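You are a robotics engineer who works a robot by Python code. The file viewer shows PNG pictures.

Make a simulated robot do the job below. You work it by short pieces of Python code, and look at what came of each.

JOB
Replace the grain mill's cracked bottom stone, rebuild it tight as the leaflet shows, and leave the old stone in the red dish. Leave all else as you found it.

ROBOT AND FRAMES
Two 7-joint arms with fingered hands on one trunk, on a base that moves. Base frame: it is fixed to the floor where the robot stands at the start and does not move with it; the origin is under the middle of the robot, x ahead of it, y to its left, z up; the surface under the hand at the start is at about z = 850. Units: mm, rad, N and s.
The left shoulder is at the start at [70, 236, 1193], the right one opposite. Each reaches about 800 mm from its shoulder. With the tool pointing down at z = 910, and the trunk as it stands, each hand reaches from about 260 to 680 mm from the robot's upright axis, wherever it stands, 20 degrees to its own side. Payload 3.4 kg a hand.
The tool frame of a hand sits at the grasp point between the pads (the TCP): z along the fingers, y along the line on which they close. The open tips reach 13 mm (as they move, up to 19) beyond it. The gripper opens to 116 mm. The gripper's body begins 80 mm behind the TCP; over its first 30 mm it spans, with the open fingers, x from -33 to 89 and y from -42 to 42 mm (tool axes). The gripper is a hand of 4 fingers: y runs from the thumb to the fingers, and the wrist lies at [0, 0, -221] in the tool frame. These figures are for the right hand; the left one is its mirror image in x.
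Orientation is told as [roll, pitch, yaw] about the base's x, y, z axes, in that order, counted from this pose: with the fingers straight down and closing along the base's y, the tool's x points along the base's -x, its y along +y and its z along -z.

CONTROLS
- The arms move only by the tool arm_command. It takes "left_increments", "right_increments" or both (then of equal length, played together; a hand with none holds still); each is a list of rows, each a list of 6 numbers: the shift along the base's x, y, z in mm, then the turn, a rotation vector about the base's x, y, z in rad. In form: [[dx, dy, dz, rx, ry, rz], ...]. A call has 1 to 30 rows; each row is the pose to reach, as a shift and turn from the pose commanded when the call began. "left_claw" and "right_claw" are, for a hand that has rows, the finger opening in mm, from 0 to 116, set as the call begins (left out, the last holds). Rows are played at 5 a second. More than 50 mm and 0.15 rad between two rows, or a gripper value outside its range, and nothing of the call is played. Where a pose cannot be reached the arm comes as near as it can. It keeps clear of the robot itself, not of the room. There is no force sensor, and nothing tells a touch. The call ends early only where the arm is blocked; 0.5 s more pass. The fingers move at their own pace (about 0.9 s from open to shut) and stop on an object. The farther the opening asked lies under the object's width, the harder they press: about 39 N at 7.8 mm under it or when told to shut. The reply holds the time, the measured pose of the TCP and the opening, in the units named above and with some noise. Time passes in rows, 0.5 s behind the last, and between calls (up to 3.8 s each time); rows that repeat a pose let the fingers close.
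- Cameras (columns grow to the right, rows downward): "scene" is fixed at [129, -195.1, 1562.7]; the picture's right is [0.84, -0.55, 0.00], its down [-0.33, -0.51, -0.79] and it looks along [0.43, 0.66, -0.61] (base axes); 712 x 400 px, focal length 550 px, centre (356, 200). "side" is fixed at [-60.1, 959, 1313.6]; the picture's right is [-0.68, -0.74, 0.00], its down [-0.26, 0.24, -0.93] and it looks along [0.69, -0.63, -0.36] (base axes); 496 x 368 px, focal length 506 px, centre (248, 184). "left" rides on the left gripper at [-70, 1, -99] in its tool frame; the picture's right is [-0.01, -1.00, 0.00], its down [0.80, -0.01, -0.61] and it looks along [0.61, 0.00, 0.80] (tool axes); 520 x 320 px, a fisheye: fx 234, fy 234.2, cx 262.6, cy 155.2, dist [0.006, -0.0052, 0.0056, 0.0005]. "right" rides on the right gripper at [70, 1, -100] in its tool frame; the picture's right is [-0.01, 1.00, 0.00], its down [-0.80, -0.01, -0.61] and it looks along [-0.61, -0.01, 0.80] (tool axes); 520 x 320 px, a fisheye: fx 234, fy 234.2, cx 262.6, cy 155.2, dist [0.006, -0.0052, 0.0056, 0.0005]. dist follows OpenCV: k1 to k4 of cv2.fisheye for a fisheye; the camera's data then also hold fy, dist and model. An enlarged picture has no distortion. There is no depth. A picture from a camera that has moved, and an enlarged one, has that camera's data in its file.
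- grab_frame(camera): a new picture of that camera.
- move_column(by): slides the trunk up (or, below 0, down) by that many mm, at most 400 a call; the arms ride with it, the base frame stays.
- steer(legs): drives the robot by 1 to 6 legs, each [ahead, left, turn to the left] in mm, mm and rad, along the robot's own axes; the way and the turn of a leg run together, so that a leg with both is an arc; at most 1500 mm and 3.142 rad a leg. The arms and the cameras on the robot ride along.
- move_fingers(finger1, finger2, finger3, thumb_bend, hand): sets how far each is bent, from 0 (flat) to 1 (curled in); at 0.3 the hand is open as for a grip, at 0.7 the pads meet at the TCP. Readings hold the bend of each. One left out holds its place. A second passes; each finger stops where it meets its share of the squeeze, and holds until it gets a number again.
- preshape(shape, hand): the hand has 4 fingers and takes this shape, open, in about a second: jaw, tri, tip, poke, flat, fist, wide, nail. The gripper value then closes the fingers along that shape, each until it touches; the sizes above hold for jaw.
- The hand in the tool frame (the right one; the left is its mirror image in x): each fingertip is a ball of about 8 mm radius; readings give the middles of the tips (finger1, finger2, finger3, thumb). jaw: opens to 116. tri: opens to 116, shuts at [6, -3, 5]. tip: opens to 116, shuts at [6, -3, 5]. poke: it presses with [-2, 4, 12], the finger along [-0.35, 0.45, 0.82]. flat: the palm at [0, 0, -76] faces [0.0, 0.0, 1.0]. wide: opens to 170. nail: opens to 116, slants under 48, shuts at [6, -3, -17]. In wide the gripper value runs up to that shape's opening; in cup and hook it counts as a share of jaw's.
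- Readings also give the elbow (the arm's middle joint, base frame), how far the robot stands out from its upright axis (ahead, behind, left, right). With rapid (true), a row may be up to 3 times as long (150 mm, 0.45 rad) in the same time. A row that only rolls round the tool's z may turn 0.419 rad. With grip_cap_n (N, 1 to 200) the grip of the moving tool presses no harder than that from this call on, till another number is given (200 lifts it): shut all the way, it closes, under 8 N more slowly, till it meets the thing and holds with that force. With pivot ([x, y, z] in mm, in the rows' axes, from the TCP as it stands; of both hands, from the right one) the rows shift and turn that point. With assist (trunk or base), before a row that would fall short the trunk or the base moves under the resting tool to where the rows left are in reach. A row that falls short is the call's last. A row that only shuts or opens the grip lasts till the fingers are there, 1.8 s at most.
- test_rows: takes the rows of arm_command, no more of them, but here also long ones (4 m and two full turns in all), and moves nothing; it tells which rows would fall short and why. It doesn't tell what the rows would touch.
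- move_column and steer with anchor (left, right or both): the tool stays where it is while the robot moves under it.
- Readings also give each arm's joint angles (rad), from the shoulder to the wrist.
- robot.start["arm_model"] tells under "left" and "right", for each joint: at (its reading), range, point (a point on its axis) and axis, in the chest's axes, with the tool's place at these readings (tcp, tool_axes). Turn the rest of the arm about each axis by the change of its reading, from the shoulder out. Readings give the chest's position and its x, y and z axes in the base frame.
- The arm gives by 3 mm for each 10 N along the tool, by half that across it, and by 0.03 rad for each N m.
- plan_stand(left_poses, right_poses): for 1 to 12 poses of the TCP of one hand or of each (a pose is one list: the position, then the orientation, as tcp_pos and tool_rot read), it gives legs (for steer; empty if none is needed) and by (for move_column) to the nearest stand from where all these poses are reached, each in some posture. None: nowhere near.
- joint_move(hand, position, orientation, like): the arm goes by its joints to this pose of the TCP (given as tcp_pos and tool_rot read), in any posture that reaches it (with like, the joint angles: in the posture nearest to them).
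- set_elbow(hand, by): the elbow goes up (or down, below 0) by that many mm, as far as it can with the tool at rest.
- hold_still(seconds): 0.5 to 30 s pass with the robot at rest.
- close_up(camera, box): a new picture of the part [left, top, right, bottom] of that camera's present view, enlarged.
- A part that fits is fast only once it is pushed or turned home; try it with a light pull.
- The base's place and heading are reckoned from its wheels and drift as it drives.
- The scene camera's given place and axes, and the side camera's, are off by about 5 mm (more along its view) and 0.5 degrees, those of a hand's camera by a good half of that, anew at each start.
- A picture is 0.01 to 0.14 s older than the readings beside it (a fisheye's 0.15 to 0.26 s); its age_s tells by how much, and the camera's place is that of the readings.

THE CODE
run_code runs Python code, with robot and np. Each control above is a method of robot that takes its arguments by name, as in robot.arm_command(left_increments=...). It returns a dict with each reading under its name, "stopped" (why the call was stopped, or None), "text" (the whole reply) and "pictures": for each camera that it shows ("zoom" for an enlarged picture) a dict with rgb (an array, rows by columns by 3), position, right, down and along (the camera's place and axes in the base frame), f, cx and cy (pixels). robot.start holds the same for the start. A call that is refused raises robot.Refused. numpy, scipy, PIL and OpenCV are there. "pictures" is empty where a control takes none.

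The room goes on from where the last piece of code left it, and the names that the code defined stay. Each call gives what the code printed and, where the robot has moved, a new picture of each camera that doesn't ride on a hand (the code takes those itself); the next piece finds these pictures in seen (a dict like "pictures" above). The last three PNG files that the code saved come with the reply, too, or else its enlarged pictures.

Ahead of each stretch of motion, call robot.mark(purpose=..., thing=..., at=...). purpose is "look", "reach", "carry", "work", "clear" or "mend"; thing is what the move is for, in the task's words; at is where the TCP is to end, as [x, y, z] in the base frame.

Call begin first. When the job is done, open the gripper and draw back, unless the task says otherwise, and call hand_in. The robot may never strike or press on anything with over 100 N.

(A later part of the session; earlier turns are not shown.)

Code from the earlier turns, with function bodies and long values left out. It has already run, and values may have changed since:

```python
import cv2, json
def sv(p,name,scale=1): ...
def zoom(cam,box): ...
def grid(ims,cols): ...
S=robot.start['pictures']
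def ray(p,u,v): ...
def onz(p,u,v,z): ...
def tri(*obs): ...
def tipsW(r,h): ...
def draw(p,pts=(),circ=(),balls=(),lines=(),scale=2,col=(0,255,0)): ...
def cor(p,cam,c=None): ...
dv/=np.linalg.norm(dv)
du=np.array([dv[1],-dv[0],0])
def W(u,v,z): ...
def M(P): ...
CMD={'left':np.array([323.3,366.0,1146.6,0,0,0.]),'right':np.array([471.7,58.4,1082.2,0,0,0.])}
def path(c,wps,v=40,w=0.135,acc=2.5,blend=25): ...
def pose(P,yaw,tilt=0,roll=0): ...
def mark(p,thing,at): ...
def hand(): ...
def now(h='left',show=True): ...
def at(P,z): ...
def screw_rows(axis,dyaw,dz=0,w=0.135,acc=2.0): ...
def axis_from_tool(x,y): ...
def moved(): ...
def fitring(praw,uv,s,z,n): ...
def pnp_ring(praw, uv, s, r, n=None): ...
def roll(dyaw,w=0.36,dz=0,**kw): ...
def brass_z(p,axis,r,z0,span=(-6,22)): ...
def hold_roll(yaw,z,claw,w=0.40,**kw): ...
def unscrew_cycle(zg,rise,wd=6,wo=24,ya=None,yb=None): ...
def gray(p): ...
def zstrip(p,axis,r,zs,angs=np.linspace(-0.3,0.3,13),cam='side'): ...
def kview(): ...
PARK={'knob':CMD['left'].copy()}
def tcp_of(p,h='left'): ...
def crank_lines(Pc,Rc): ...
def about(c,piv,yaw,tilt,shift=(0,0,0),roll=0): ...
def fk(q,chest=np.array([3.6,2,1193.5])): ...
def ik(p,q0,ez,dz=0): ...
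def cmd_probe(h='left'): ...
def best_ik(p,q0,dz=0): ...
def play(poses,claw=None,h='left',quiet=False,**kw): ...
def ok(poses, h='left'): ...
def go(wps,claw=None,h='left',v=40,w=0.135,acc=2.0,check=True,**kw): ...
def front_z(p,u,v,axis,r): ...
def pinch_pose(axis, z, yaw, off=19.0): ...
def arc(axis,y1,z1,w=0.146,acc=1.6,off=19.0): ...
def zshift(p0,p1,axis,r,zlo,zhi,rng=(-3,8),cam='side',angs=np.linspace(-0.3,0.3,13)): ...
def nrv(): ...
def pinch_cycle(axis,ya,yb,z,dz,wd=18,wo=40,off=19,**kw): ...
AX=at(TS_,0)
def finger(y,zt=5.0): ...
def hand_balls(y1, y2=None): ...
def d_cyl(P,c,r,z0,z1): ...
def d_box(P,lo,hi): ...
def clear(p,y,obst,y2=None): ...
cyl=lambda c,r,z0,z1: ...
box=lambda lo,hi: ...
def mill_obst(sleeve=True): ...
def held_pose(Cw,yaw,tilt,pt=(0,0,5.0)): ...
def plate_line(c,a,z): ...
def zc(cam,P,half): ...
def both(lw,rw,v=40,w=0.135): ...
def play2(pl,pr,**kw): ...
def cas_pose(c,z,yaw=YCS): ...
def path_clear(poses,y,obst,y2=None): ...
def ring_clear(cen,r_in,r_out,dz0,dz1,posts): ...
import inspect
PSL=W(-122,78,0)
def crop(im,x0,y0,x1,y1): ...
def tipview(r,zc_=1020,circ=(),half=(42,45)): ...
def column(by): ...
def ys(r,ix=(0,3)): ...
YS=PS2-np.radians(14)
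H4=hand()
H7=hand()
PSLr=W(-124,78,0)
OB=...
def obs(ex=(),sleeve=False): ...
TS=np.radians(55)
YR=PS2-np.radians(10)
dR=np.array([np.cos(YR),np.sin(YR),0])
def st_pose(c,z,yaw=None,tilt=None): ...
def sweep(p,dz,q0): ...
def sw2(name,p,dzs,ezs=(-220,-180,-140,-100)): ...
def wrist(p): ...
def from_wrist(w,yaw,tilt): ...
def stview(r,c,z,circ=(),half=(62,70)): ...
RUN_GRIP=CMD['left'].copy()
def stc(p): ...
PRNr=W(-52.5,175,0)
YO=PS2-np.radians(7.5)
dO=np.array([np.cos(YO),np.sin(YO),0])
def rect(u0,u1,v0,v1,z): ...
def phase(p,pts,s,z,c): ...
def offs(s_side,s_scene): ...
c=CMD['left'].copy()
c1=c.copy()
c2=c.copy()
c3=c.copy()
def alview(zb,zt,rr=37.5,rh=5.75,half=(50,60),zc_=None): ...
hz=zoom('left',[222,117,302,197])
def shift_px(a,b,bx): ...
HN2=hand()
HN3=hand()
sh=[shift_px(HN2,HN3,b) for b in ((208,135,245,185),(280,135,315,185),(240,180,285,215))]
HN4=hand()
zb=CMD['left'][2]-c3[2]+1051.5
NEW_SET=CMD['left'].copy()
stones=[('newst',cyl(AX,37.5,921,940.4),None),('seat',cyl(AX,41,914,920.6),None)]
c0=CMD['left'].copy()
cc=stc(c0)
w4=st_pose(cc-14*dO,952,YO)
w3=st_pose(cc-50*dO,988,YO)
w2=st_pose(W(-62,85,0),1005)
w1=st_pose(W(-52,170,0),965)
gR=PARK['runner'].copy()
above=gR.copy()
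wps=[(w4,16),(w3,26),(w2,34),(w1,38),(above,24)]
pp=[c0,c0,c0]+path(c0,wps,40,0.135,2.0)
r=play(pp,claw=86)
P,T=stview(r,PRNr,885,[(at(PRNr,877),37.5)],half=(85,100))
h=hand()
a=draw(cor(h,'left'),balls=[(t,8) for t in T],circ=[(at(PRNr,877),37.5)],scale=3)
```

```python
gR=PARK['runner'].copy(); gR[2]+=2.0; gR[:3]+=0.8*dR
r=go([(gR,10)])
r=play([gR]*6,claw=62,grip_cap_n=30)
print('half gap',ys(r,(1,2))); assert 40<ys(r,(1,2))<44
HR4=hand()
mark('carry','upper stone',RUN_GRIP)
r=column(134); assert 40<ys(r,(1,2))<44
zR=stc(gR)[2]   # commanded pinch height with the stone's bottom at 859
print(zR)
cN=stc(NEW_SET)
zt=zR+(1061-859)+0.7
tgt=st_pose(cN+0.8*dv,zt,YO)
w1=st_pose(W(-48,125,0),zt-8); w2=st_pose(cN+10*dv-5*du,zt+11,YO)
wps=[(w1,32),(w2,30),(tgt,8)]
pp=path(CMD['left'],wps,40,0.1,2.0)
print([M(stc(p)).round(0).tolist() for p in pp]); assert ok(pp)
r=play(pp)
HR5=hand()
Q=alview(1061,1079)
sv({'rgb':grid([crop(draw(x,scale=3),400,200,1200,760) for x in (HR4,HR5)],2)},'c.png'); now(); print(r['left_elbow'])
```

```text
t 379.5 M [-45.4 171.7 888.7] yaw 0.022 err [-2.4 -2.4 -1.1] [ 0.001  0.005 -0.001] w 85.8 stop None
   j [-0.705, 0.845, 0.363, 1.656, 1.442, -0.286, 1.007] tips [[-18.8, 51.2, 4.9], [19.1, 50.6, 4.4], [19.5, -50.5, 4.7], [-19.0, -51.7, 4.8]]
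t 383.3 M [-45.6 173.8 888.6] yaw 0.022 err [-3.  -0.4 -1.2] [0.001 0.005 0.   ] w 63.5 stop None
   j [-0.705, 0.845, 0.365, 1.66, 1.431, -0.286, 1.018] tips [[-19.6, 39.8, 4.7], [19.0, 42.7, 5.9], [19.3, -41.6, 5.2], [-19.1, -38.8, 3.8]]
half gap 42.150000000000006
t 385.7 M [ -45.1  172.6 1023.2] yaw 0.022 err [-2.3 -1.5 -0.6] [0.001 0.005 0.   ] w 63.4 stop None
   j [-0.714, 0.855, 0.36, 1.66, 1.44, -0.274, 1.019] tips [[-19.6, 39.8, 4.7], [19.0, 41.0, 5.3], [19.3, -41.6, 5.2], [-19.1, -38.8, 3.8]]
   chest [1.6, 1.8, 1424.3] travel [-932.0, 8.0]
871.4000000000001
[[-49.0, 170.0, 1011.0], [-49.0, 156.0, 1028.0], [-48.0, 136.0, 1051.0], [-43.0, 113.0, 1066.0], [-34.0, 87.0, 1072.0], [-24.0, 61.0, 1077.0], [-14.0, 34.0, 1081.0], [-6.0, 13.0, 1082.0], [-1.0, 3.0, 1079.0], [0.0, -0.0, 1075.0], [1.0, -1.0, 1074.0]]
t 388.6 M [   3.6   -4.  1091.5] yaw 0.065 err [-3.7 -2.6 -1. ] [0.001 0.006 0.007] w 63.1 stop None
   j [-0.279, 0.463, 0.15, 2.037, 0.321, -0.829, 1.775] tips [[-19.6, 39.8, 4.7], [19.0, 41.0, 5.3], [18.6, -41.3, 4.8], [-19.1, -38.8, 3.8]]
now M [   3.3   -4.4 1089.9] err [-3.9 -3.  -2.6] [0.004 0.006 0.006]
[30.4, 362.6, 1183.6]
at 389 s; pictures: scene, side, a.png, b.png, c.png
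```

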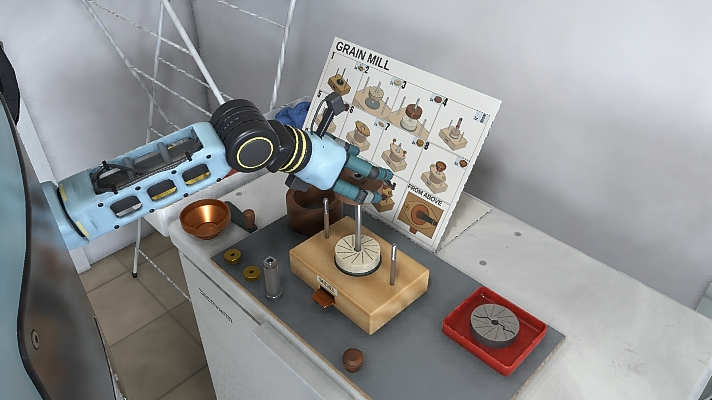

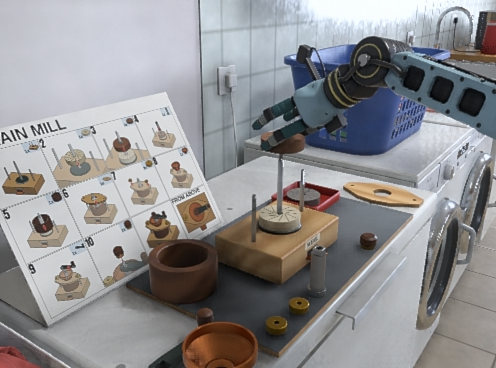

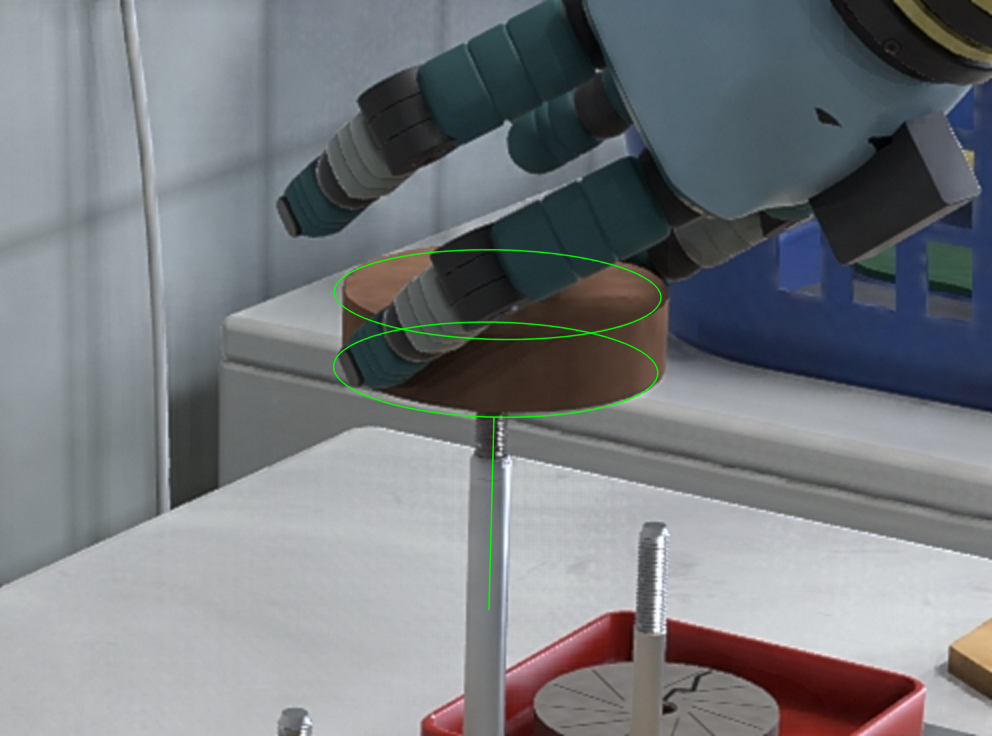

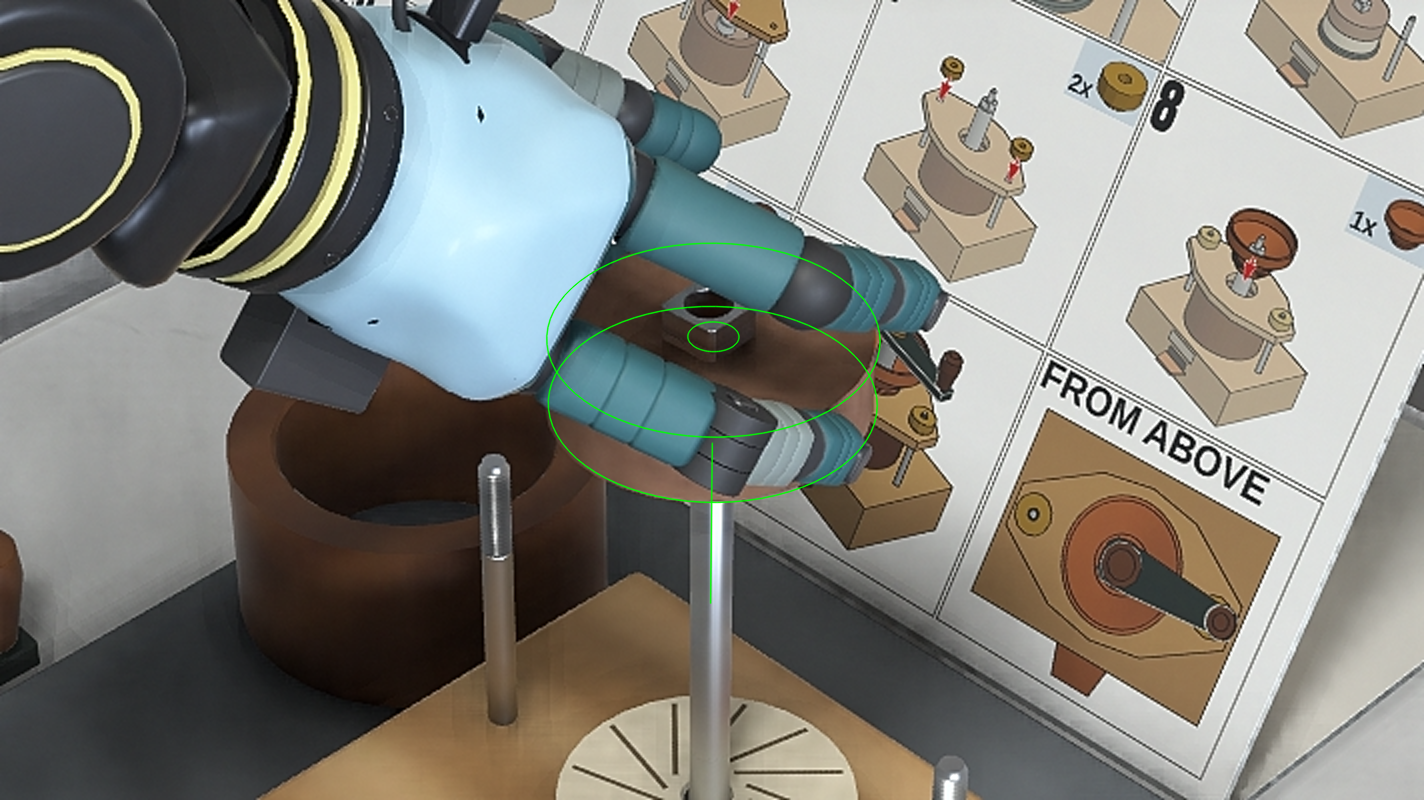

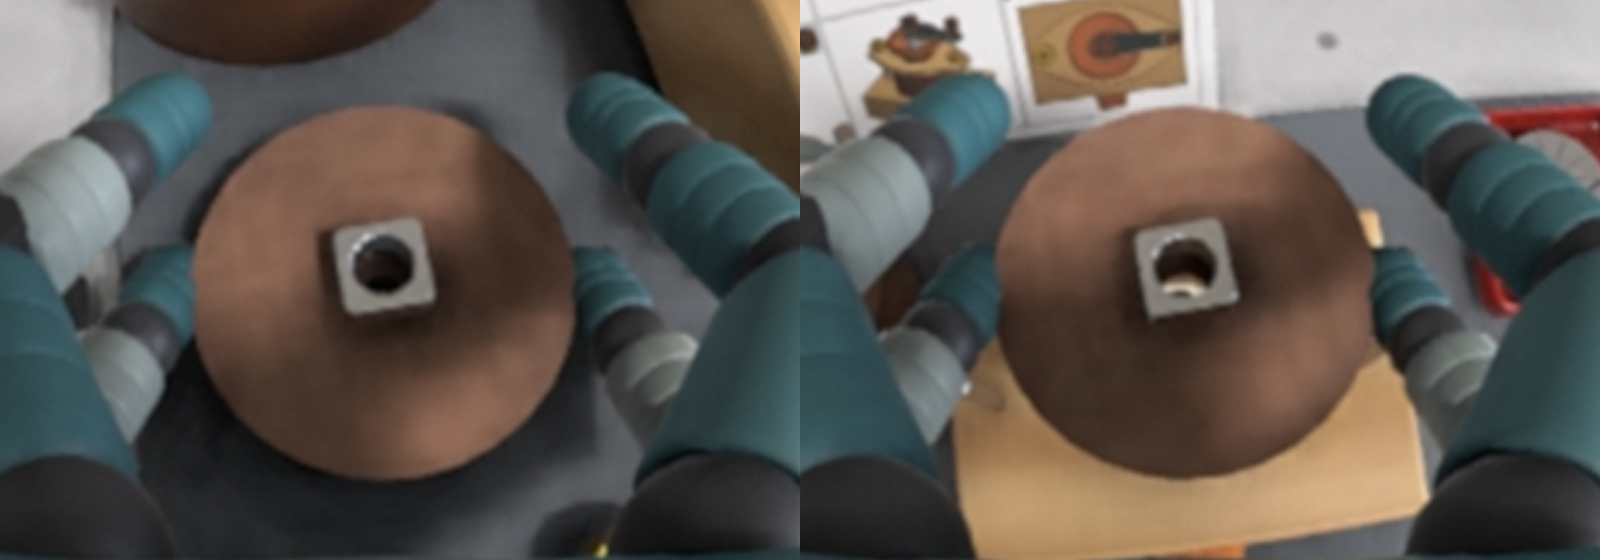

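```python
o=offs(2.1,-1.1); print(o)
c=CMD['left'].copy(); c[:3]+=-o[0]*du-o[1]*dv
c1=c.copy(); c1[2]-=1.5; c2=c.copy(); c2[2]-=5.5; c3=c.copy(); c3[2]-=10.5
r=play([c1,c2,c3])
Q=alview(1051,1069)
hz=zoom('left',[222,117,302,197]); sv(hz,'c.png',1.5); now()
```

```text
[-2.158 -0.581]
t 389.7 M [   7.    -3.2 1080.9] yaw 0.065 err [-2.5 -2.1 -1.1] [0.001 0.006 0.007] w 63.1 stop None
   j [-0.272, 0.454, 0.14, 2.002, 0.318, -0.799, 1.766] tips [[-19.6, 39.8, 4.7], [19.0, 41.0, 5.3], [18.6, -41.3, 4.8], [-19.1, -38.8, 3.8]]
now M [   6.2   -2.5 1080.6] err [-3.5 -1.6 -1.4] [0.002 0.007 0.006]
at 390 s; pictures: scene, side, a.png, b.png, c.png
```

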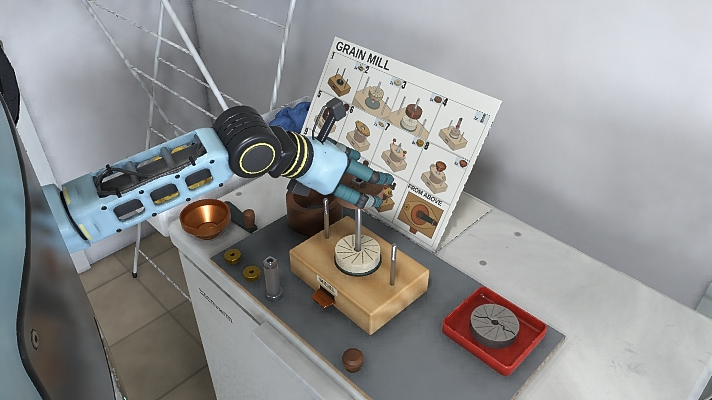

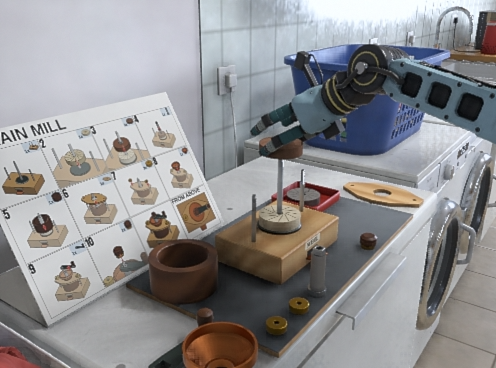

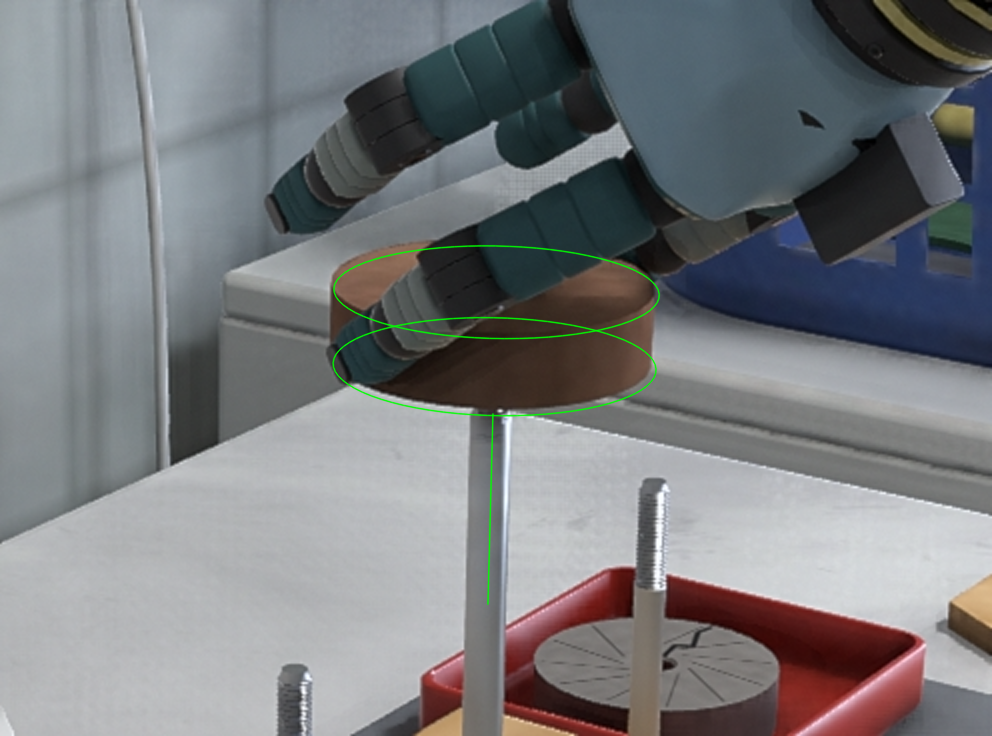

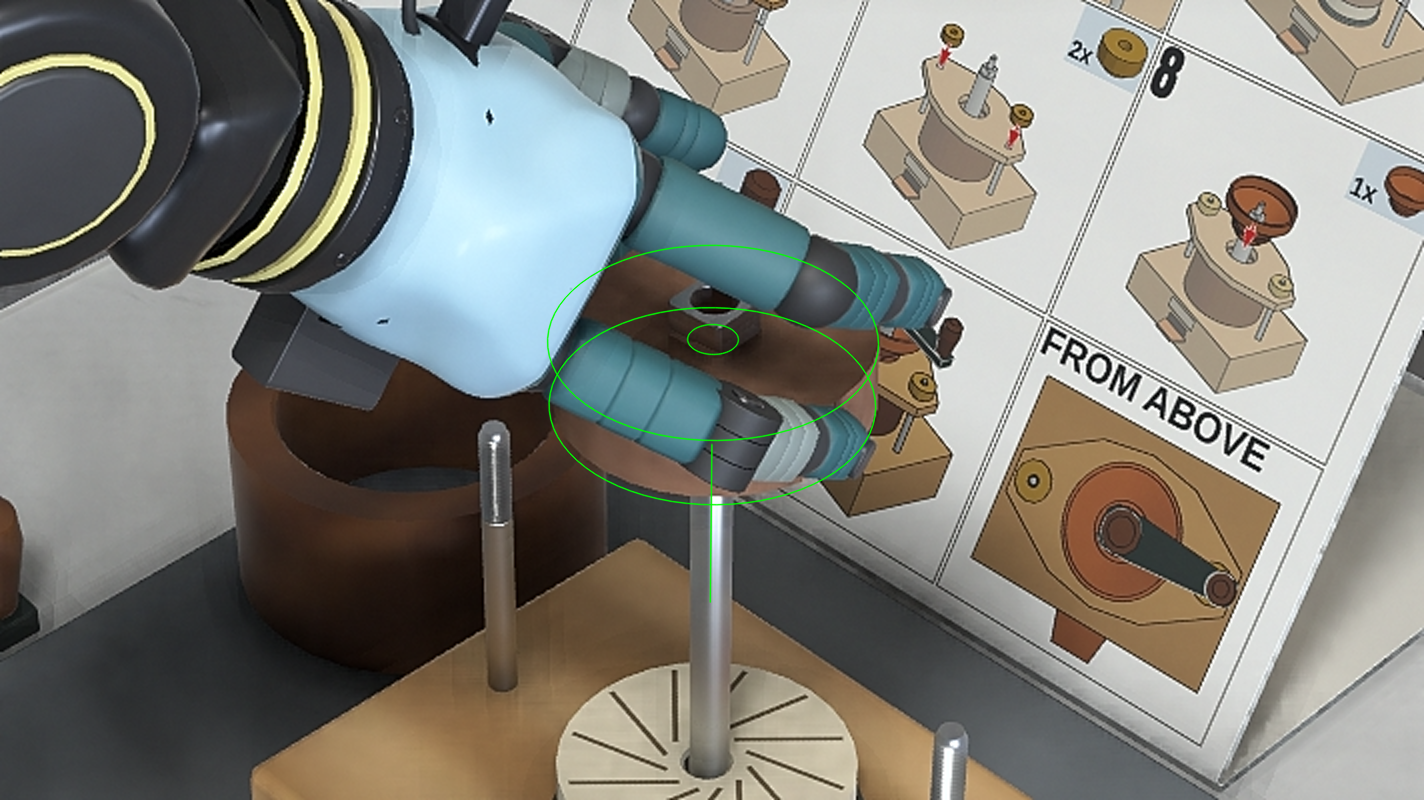

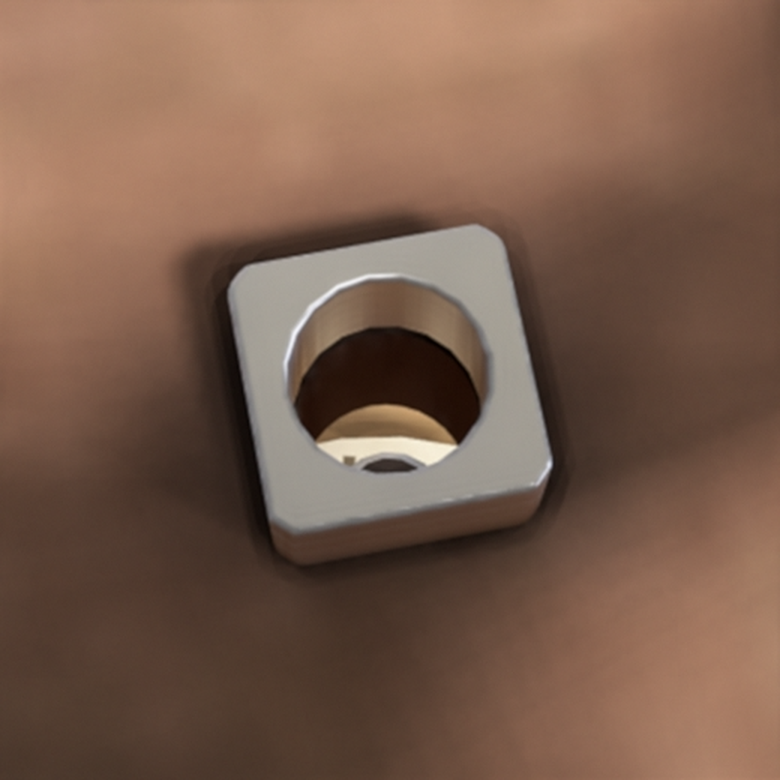

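```python
HR6=hand()
r=column(-22)
bx=((245,135,282,175),(240,185,285,222),(235,100,290,125))
HR7=hand(); sh=[shift_px(HR6,HR7,b) for b in bx]; print(sh)
if abs(sh[0][0])+abs(sh[0][1])<1.5:
    r=column(-89.5)
HR8=hand(); print([shift_px(HR6,HR8,b) for b in bx])
Q=alview(940.4,958.3,zc_=950)
sv({'rgb':grid([crop(draw(x,scale=3),400,200,1200,760) for x in (HR6,HR8)],2)},'c.png'); now()
```

```text
t 390.7 M [   7.9   -3.  1058.7] yaw 0.065 err [-1.7 -1.7 -1.3] [0.001 0.006 0.007] w 63.1 stop None
   j [-0.274, 0.464, 0.134, 1.997, 0.318, -0.792, 1.777] tips [[-19.6, 39.8, 4.7], [19.0, 41.0, 5.3], [18.6, -41.3, 4.8], [-19.1, -38.8, 3.8]]
   chest [2.5, -0.4, 1405.9] travel [-910.0, 30.0]
[(0.25, -0.25, 0.9), (1.0, 0.0, 0.99), (0.75, -6.5, 0.85)]
t 392.5 M [  7.5  -2.8 970.3] yaw 0.065 err [-2.1 -1.6 -0.2] [0.001 0.006 0.007] w 63.1 stop None
   j [-0.274, 0.466, 0.136, 2.002, 0.318, -0.799, 1.778] tips [[-19.6, 39.8, 4.7], [19.0, 41.0, 5.3], [18.6, -41.3, 4.8], [-19.1, -38.8, 3.8]]
   chest [1.4, 0.2, 1314.3] travel [-820.0, 120.0]
[(0.25, 0.5, 0.54), (5.25, 0.75, 0.98), (-8.0, 2.5, 0.36)]
now M [  6.6  -2.1 969.1] err [-3.2 -1.1 -1.5] [0.003 0.006 0.006]
at 392 s; pictures: scene, side, a.png, b.png, c.png
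```

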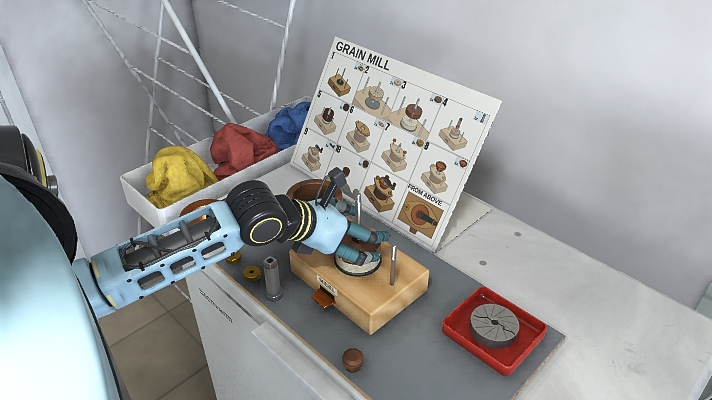

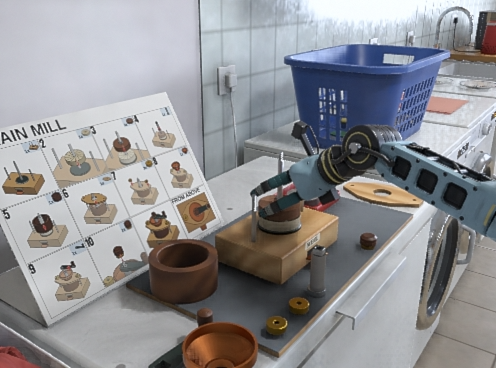

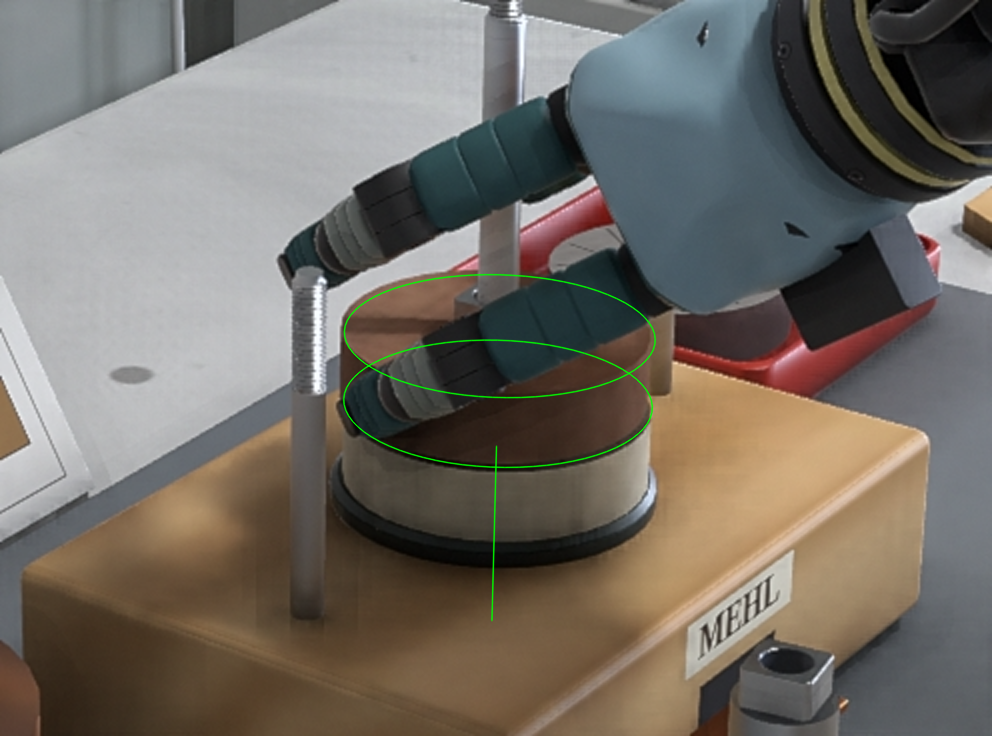

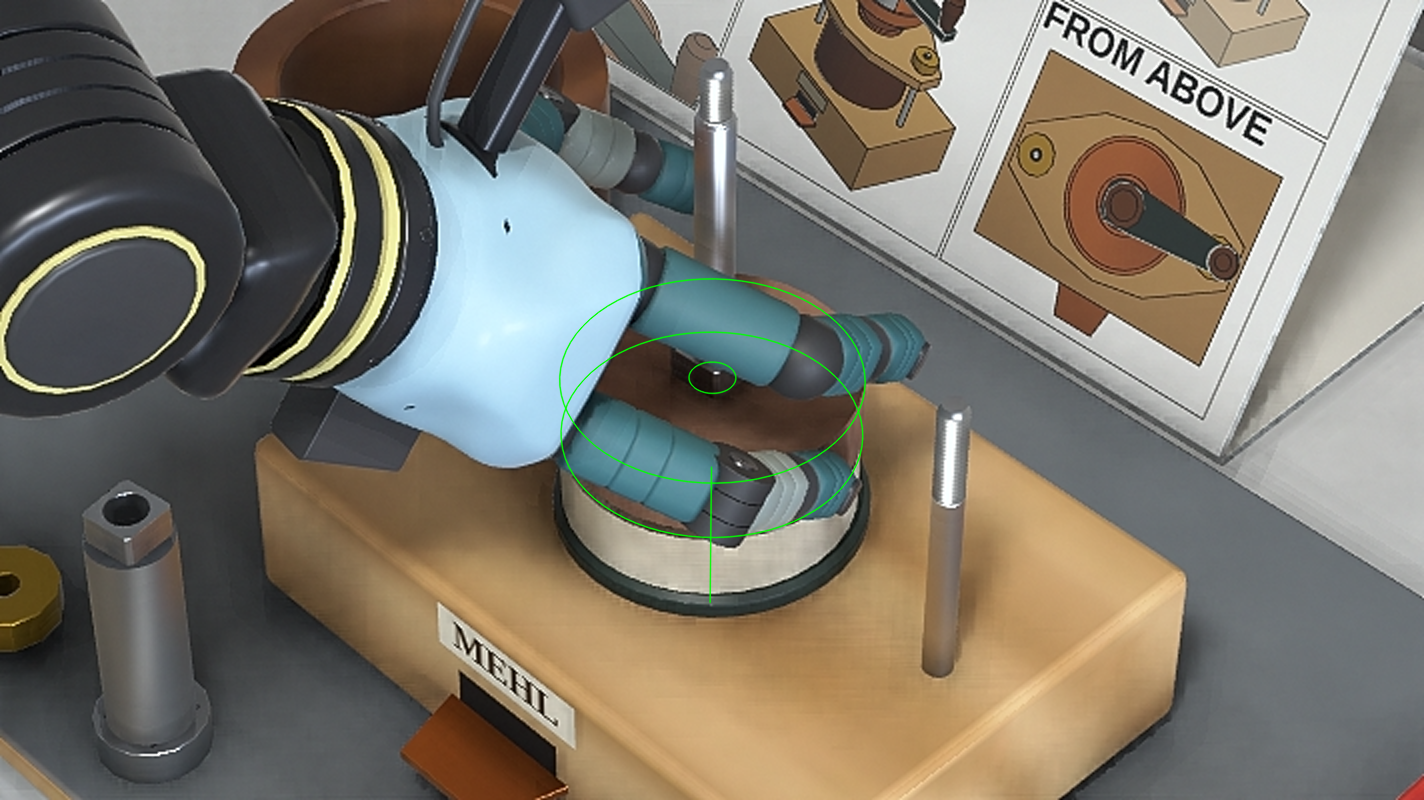

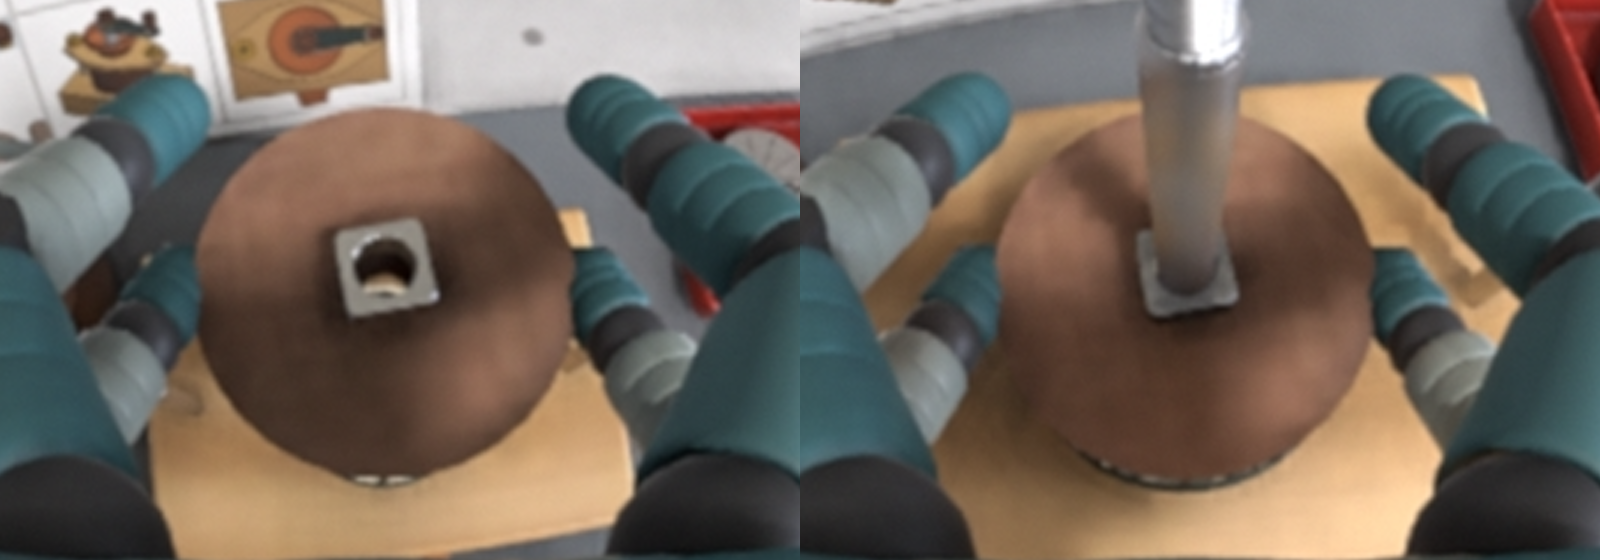

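```python
RUN_SET=CMD['left'].copy()
for k in ('runner','boss'): OB.pop(k,None)
stones=[('stones',cyl(AX,37.5,921,958.3),None),('seat',cyl(AX,41,914,920.6),None)]
c0=CMD['left'].copy()
A=pose(W(-92,8,990),YR,0.1); wa,wg=wrist(A),wrist(c0)
mids=[from_wrist(wa+(wg-wa)*t+[0,0,20*np.sin(np.pi*t)],YO,0.1+(TS-0.1)*t) for t in (0.66,0.33)]
gS=PARK['sleeve'].copy(); ab=gS.copy(); ab[2]=962; ab0=pinch_pose(PSL+6*du-22*dv,975,YS)
wps=[(mids[0],18),(mids[1],28),(A,32),(ab0,32),(ab,22)]
pp=[c0,c0,c0]+path(c0,wps,40,0.135,2.0)
print(len(pp),path_clear(pp[3:],51,obs()+stones)[:7]); print(ok(pp))
up=gS.copy(); up[2]=1000
top=pinch_pose(AX,1108,YS)
print(ok(pp+path(ab,[gS,up,pinch_pose(W(-60,25,0),1112,YS),top])))
# where the sleeve stands, and how its square is turned
S1=zc('side',at(PSLr,915),35); S2=zc('scene',at(PSLr,915),40)
sv(S1,'a.png',2); sv(S2,'b.png',2)
```

```text
15 [(4.6, 'stones', 'tip'), (9.9, 'studL', 'mid'), (12.1, 'studR', 'mid'), (25.9, 'seat', 'tip'), (27.1, 'sleeve', 'tip'), (31.3, 'base', 'tip'), (32.3, 'spindle', 'body')]
True
True
at 392 s; pictures: scene, side, a.png, b.png
```

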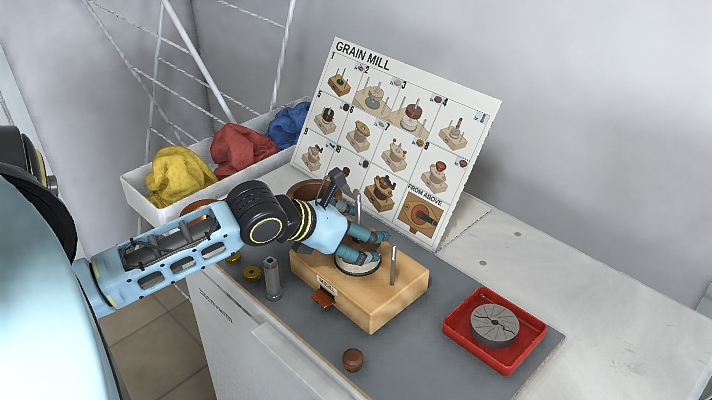

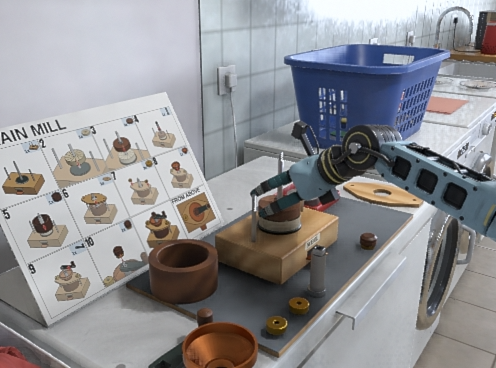

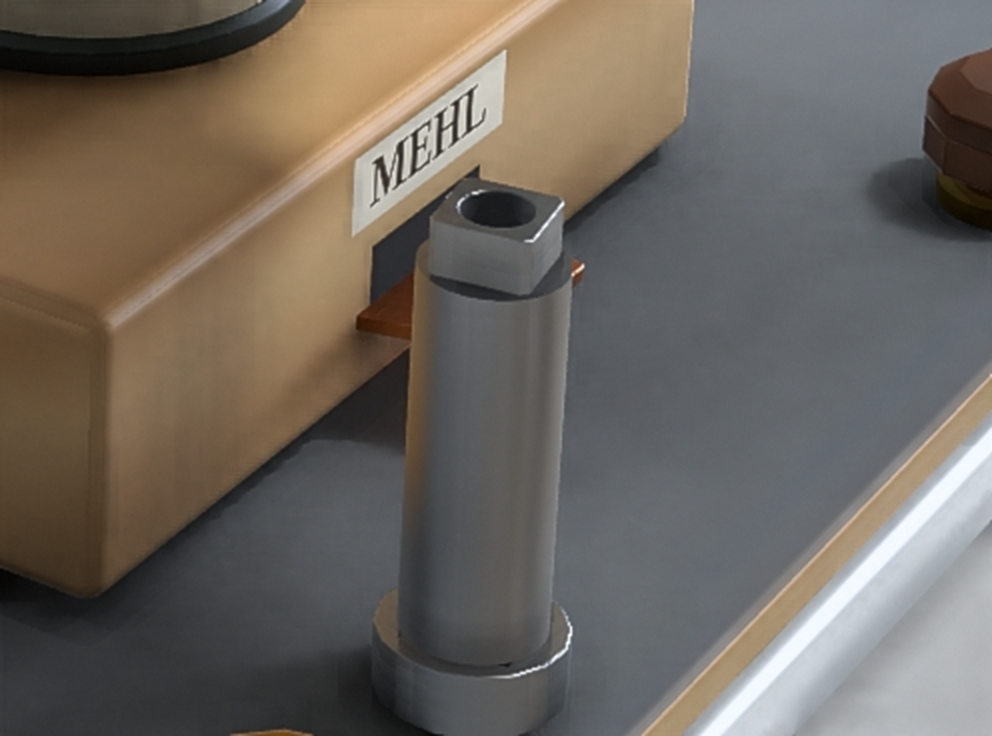

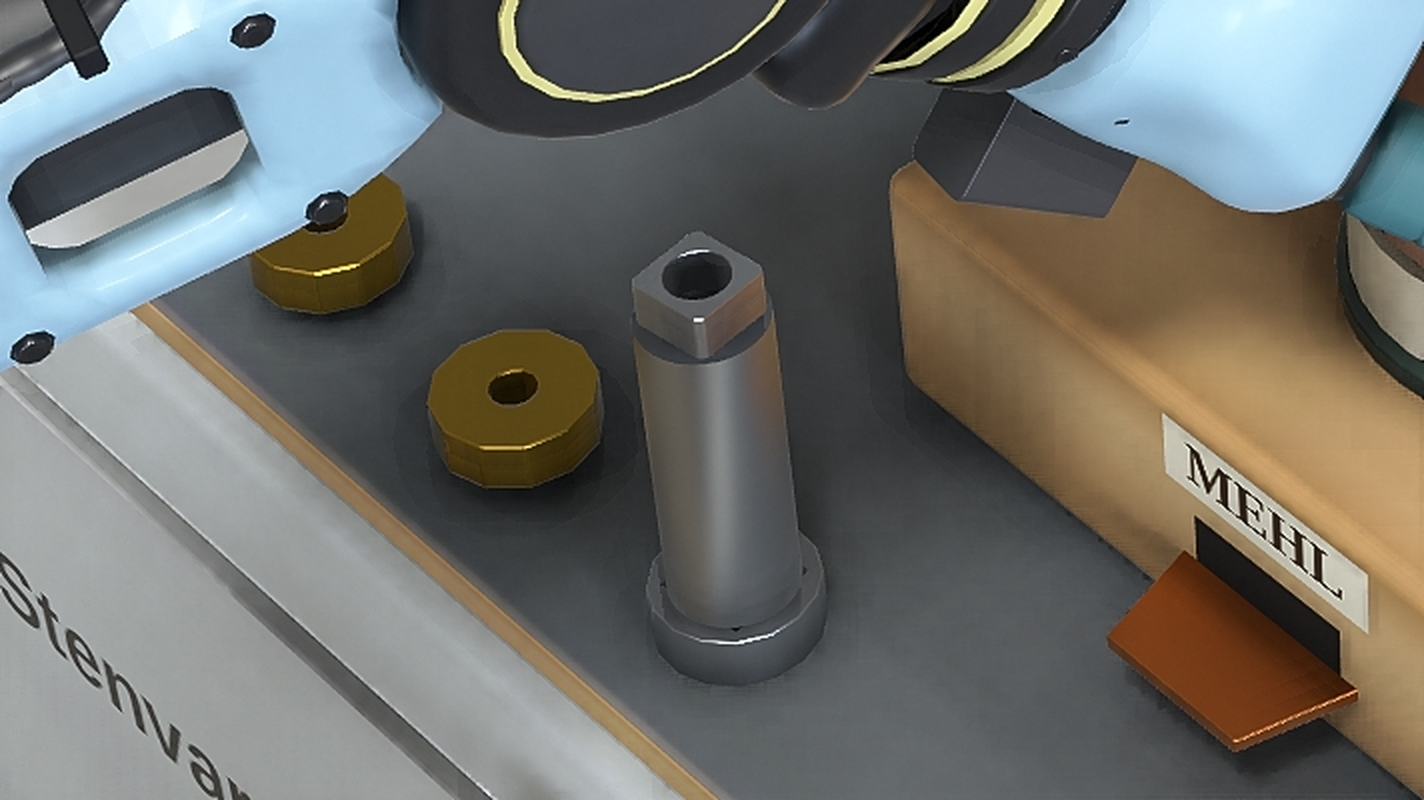

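```python
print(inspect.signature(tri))
Ps=tri([(S1,497/2,209/2),(S2,697/2,274/2)]) if False else None
def tri2(a,pa,b,pb,s=2):
    o1,o2=a['position'],b['position']; d1=ray(a,pa[0]/s,pa[1]/s); d2=ray(b,pb[0]/s,pb[1]/s)
    t=np.linalg.lstsq(np.c_[d1,-d2],o2-o1,rcond=None)[0]; p1,p2=o1+t[0]*d1,o2+t[1]*d2
    return (p1+p2)/2,np.linalg.norm(p1-p2)
Ps,e=tri2(S1,(497,209),S2,(697,274)); print(M(Ps).round(1),e)
def sq_angle(p,pts,z,s=2):
    Q=np.array([onz(p,x/s,y/s,z) for x,y in pts]); c=Q.mean(0); a=np.arctan2(Q[:,1]-c[1],Q[:,0]-c[0])
    return round(np.degrees(np.angle(np.mean(np.exp(4j*(a-np.pi/4))))/4),1)
print('square yaw',sq_angle(S2,[(697,232),(765,271),(698,319),(632,279)],Ps[2]),'YS',np.degrees(YS))
mark('reach','drive sleeve',gS)
r=play(pp,claw=86)
print(r['left_elbow'],r['chest position'])
B1=zc('side',at(AX,960),32); B2=zc('scene',at(AX,960),36)
sv(B1,'a.png',2); sv(B2,'b.png',2)
h=hand(); a=draw(cor(h,'left'),circ=[(Ps,5.75)],scale=2); sv({'rgb':a},'c.png'); now()
```

```text
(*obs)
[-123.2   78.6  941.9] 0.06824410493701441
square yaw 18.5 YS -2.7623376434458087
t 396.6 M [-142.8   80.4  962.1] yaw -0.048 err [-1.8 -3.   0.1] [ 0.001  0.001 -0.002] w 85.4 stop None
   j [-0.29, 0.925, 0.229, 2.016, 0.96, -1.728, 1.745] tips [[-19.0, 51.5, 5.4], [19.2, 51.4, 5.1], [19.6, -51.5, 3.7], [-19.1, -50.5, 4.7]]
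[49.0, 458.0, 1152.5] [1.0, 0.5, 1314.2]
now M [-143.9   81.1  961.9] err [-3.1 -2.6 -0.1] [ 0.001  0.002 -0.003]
at 397 s; pictures: scene, side, a.png, b.png, c.png
```

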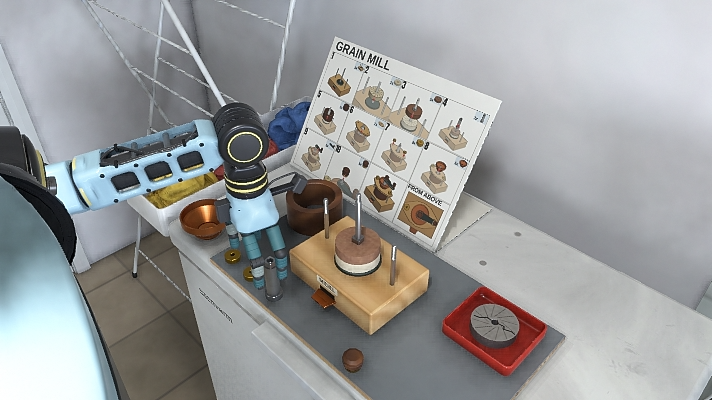

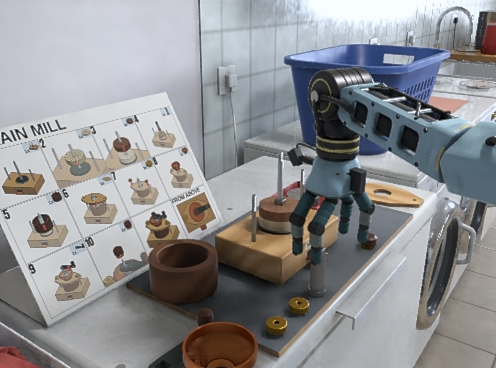

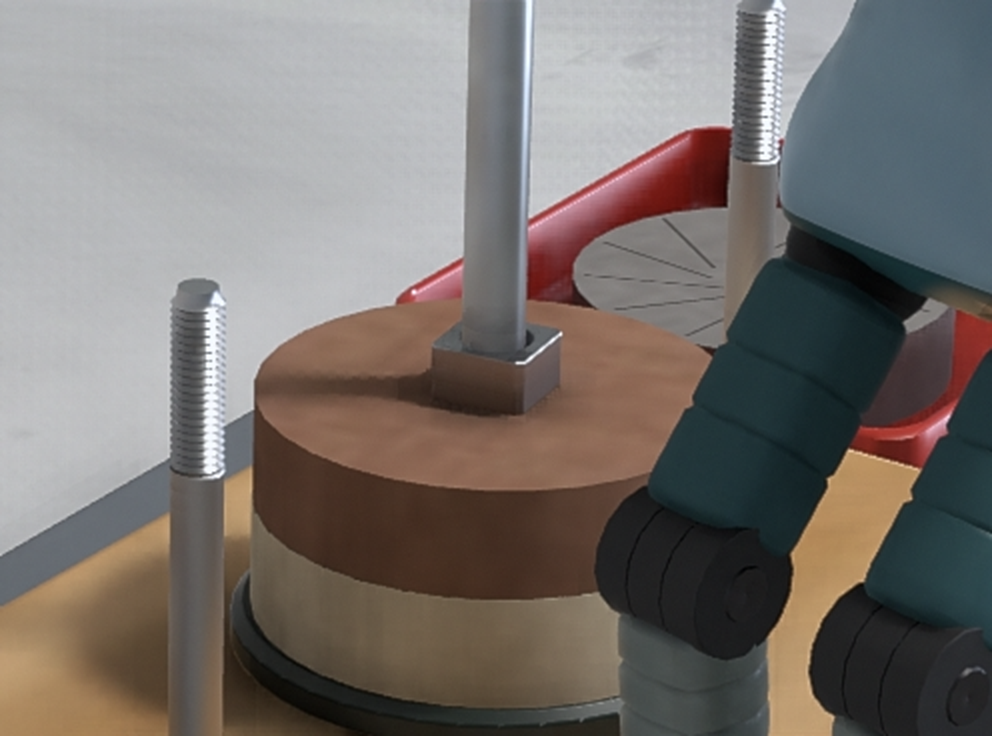

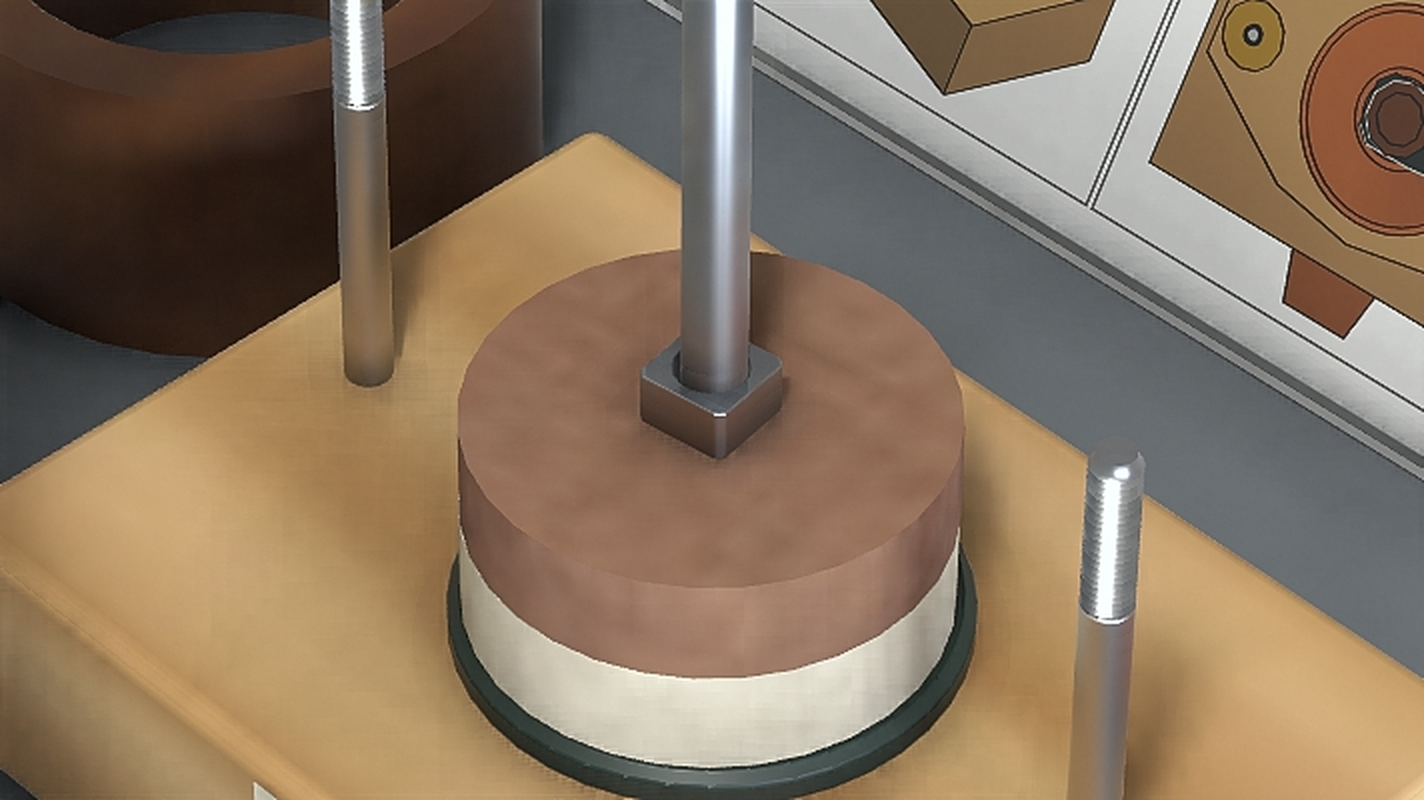

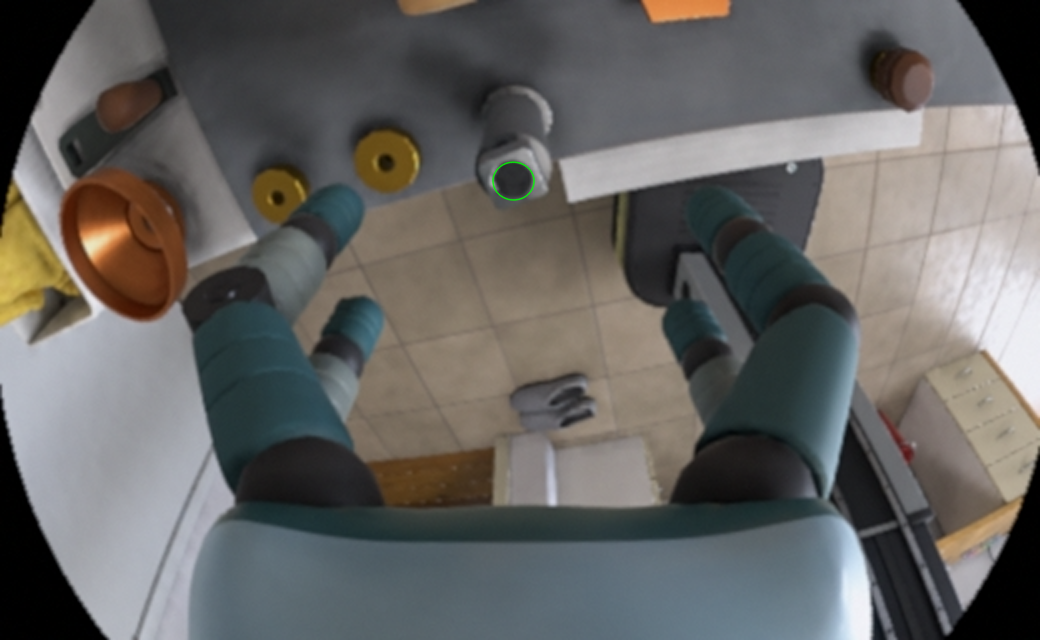

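```python
def edge_yaw(p,a,b,z,s=2):
    A=onz(p,a[0]/s,a[1]/s,z); B=onz(p,b[0]/s,b[1]/s,z); return round((np.degrees(np.arctan2(B[1]-A[1],B[0]-A[0]))+45)%90-45,1)
print('boss yaw',edge_yaw(B2,(644,380),(716,413),967.3),edge_yaw(B2,(724,413),(781,367),967.3),edge_yaw(B1,(434,346),(514,363),967.3),edge_yaw(B1,(526,362),(561,331),967.3))
YS2=np.radians(-3.5)
gS=pinch_pose(PSL+2.0*du+2.0*dv,903,YS2)
r=go([(gS,22)],claw=33)
H8=hand()
A=[crop(draw(x,scale=5),1000,150,1650,1000) for x in (H4,H8,H7)]
sv({'rgb':grid(A,3)},'c.png',0.8); now()
T=tipsW(r,'left'); print(M((T[0]+T[3])/2).round(1))
P=[zc('side',at(PSLr,905),42),zc('scene',at(PSLr,905),45)]
sv({'rgb':draw(P[0],balls=[(t,8) for t in T],scale=2)},'a.png'); sv({'rgb':draw(P[1],balls=[(t,8) for t in T],scale=2)},'b.png')
```

```text
boss yaw 22.8 17.4 18.5 20.8
t 398.1 M [-140.7   85.4  902.2] yaw -0.061 err [-2.4 -0.3 -0.8] [0.003 0.004 0.003] w 30.6 stop None
   j [-0.281, 0.873, 0.115, 1.887, 0.866, -1.583, 1.682] tips [[-19.3, 22.6, 5.0], [19.1, 22.5, 4.7], [19.0, -22.8, 3.5], [-17.7, -24.0, 4.2]]
now M [-142.5   85.7  901.8] err [-4.2 -0.4 -1.2] [0.003 0.003 0.002]
[-123.1   79.7  897.5]
at 398 s; pictures: scene, side, c.png, a.png, b.png
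```

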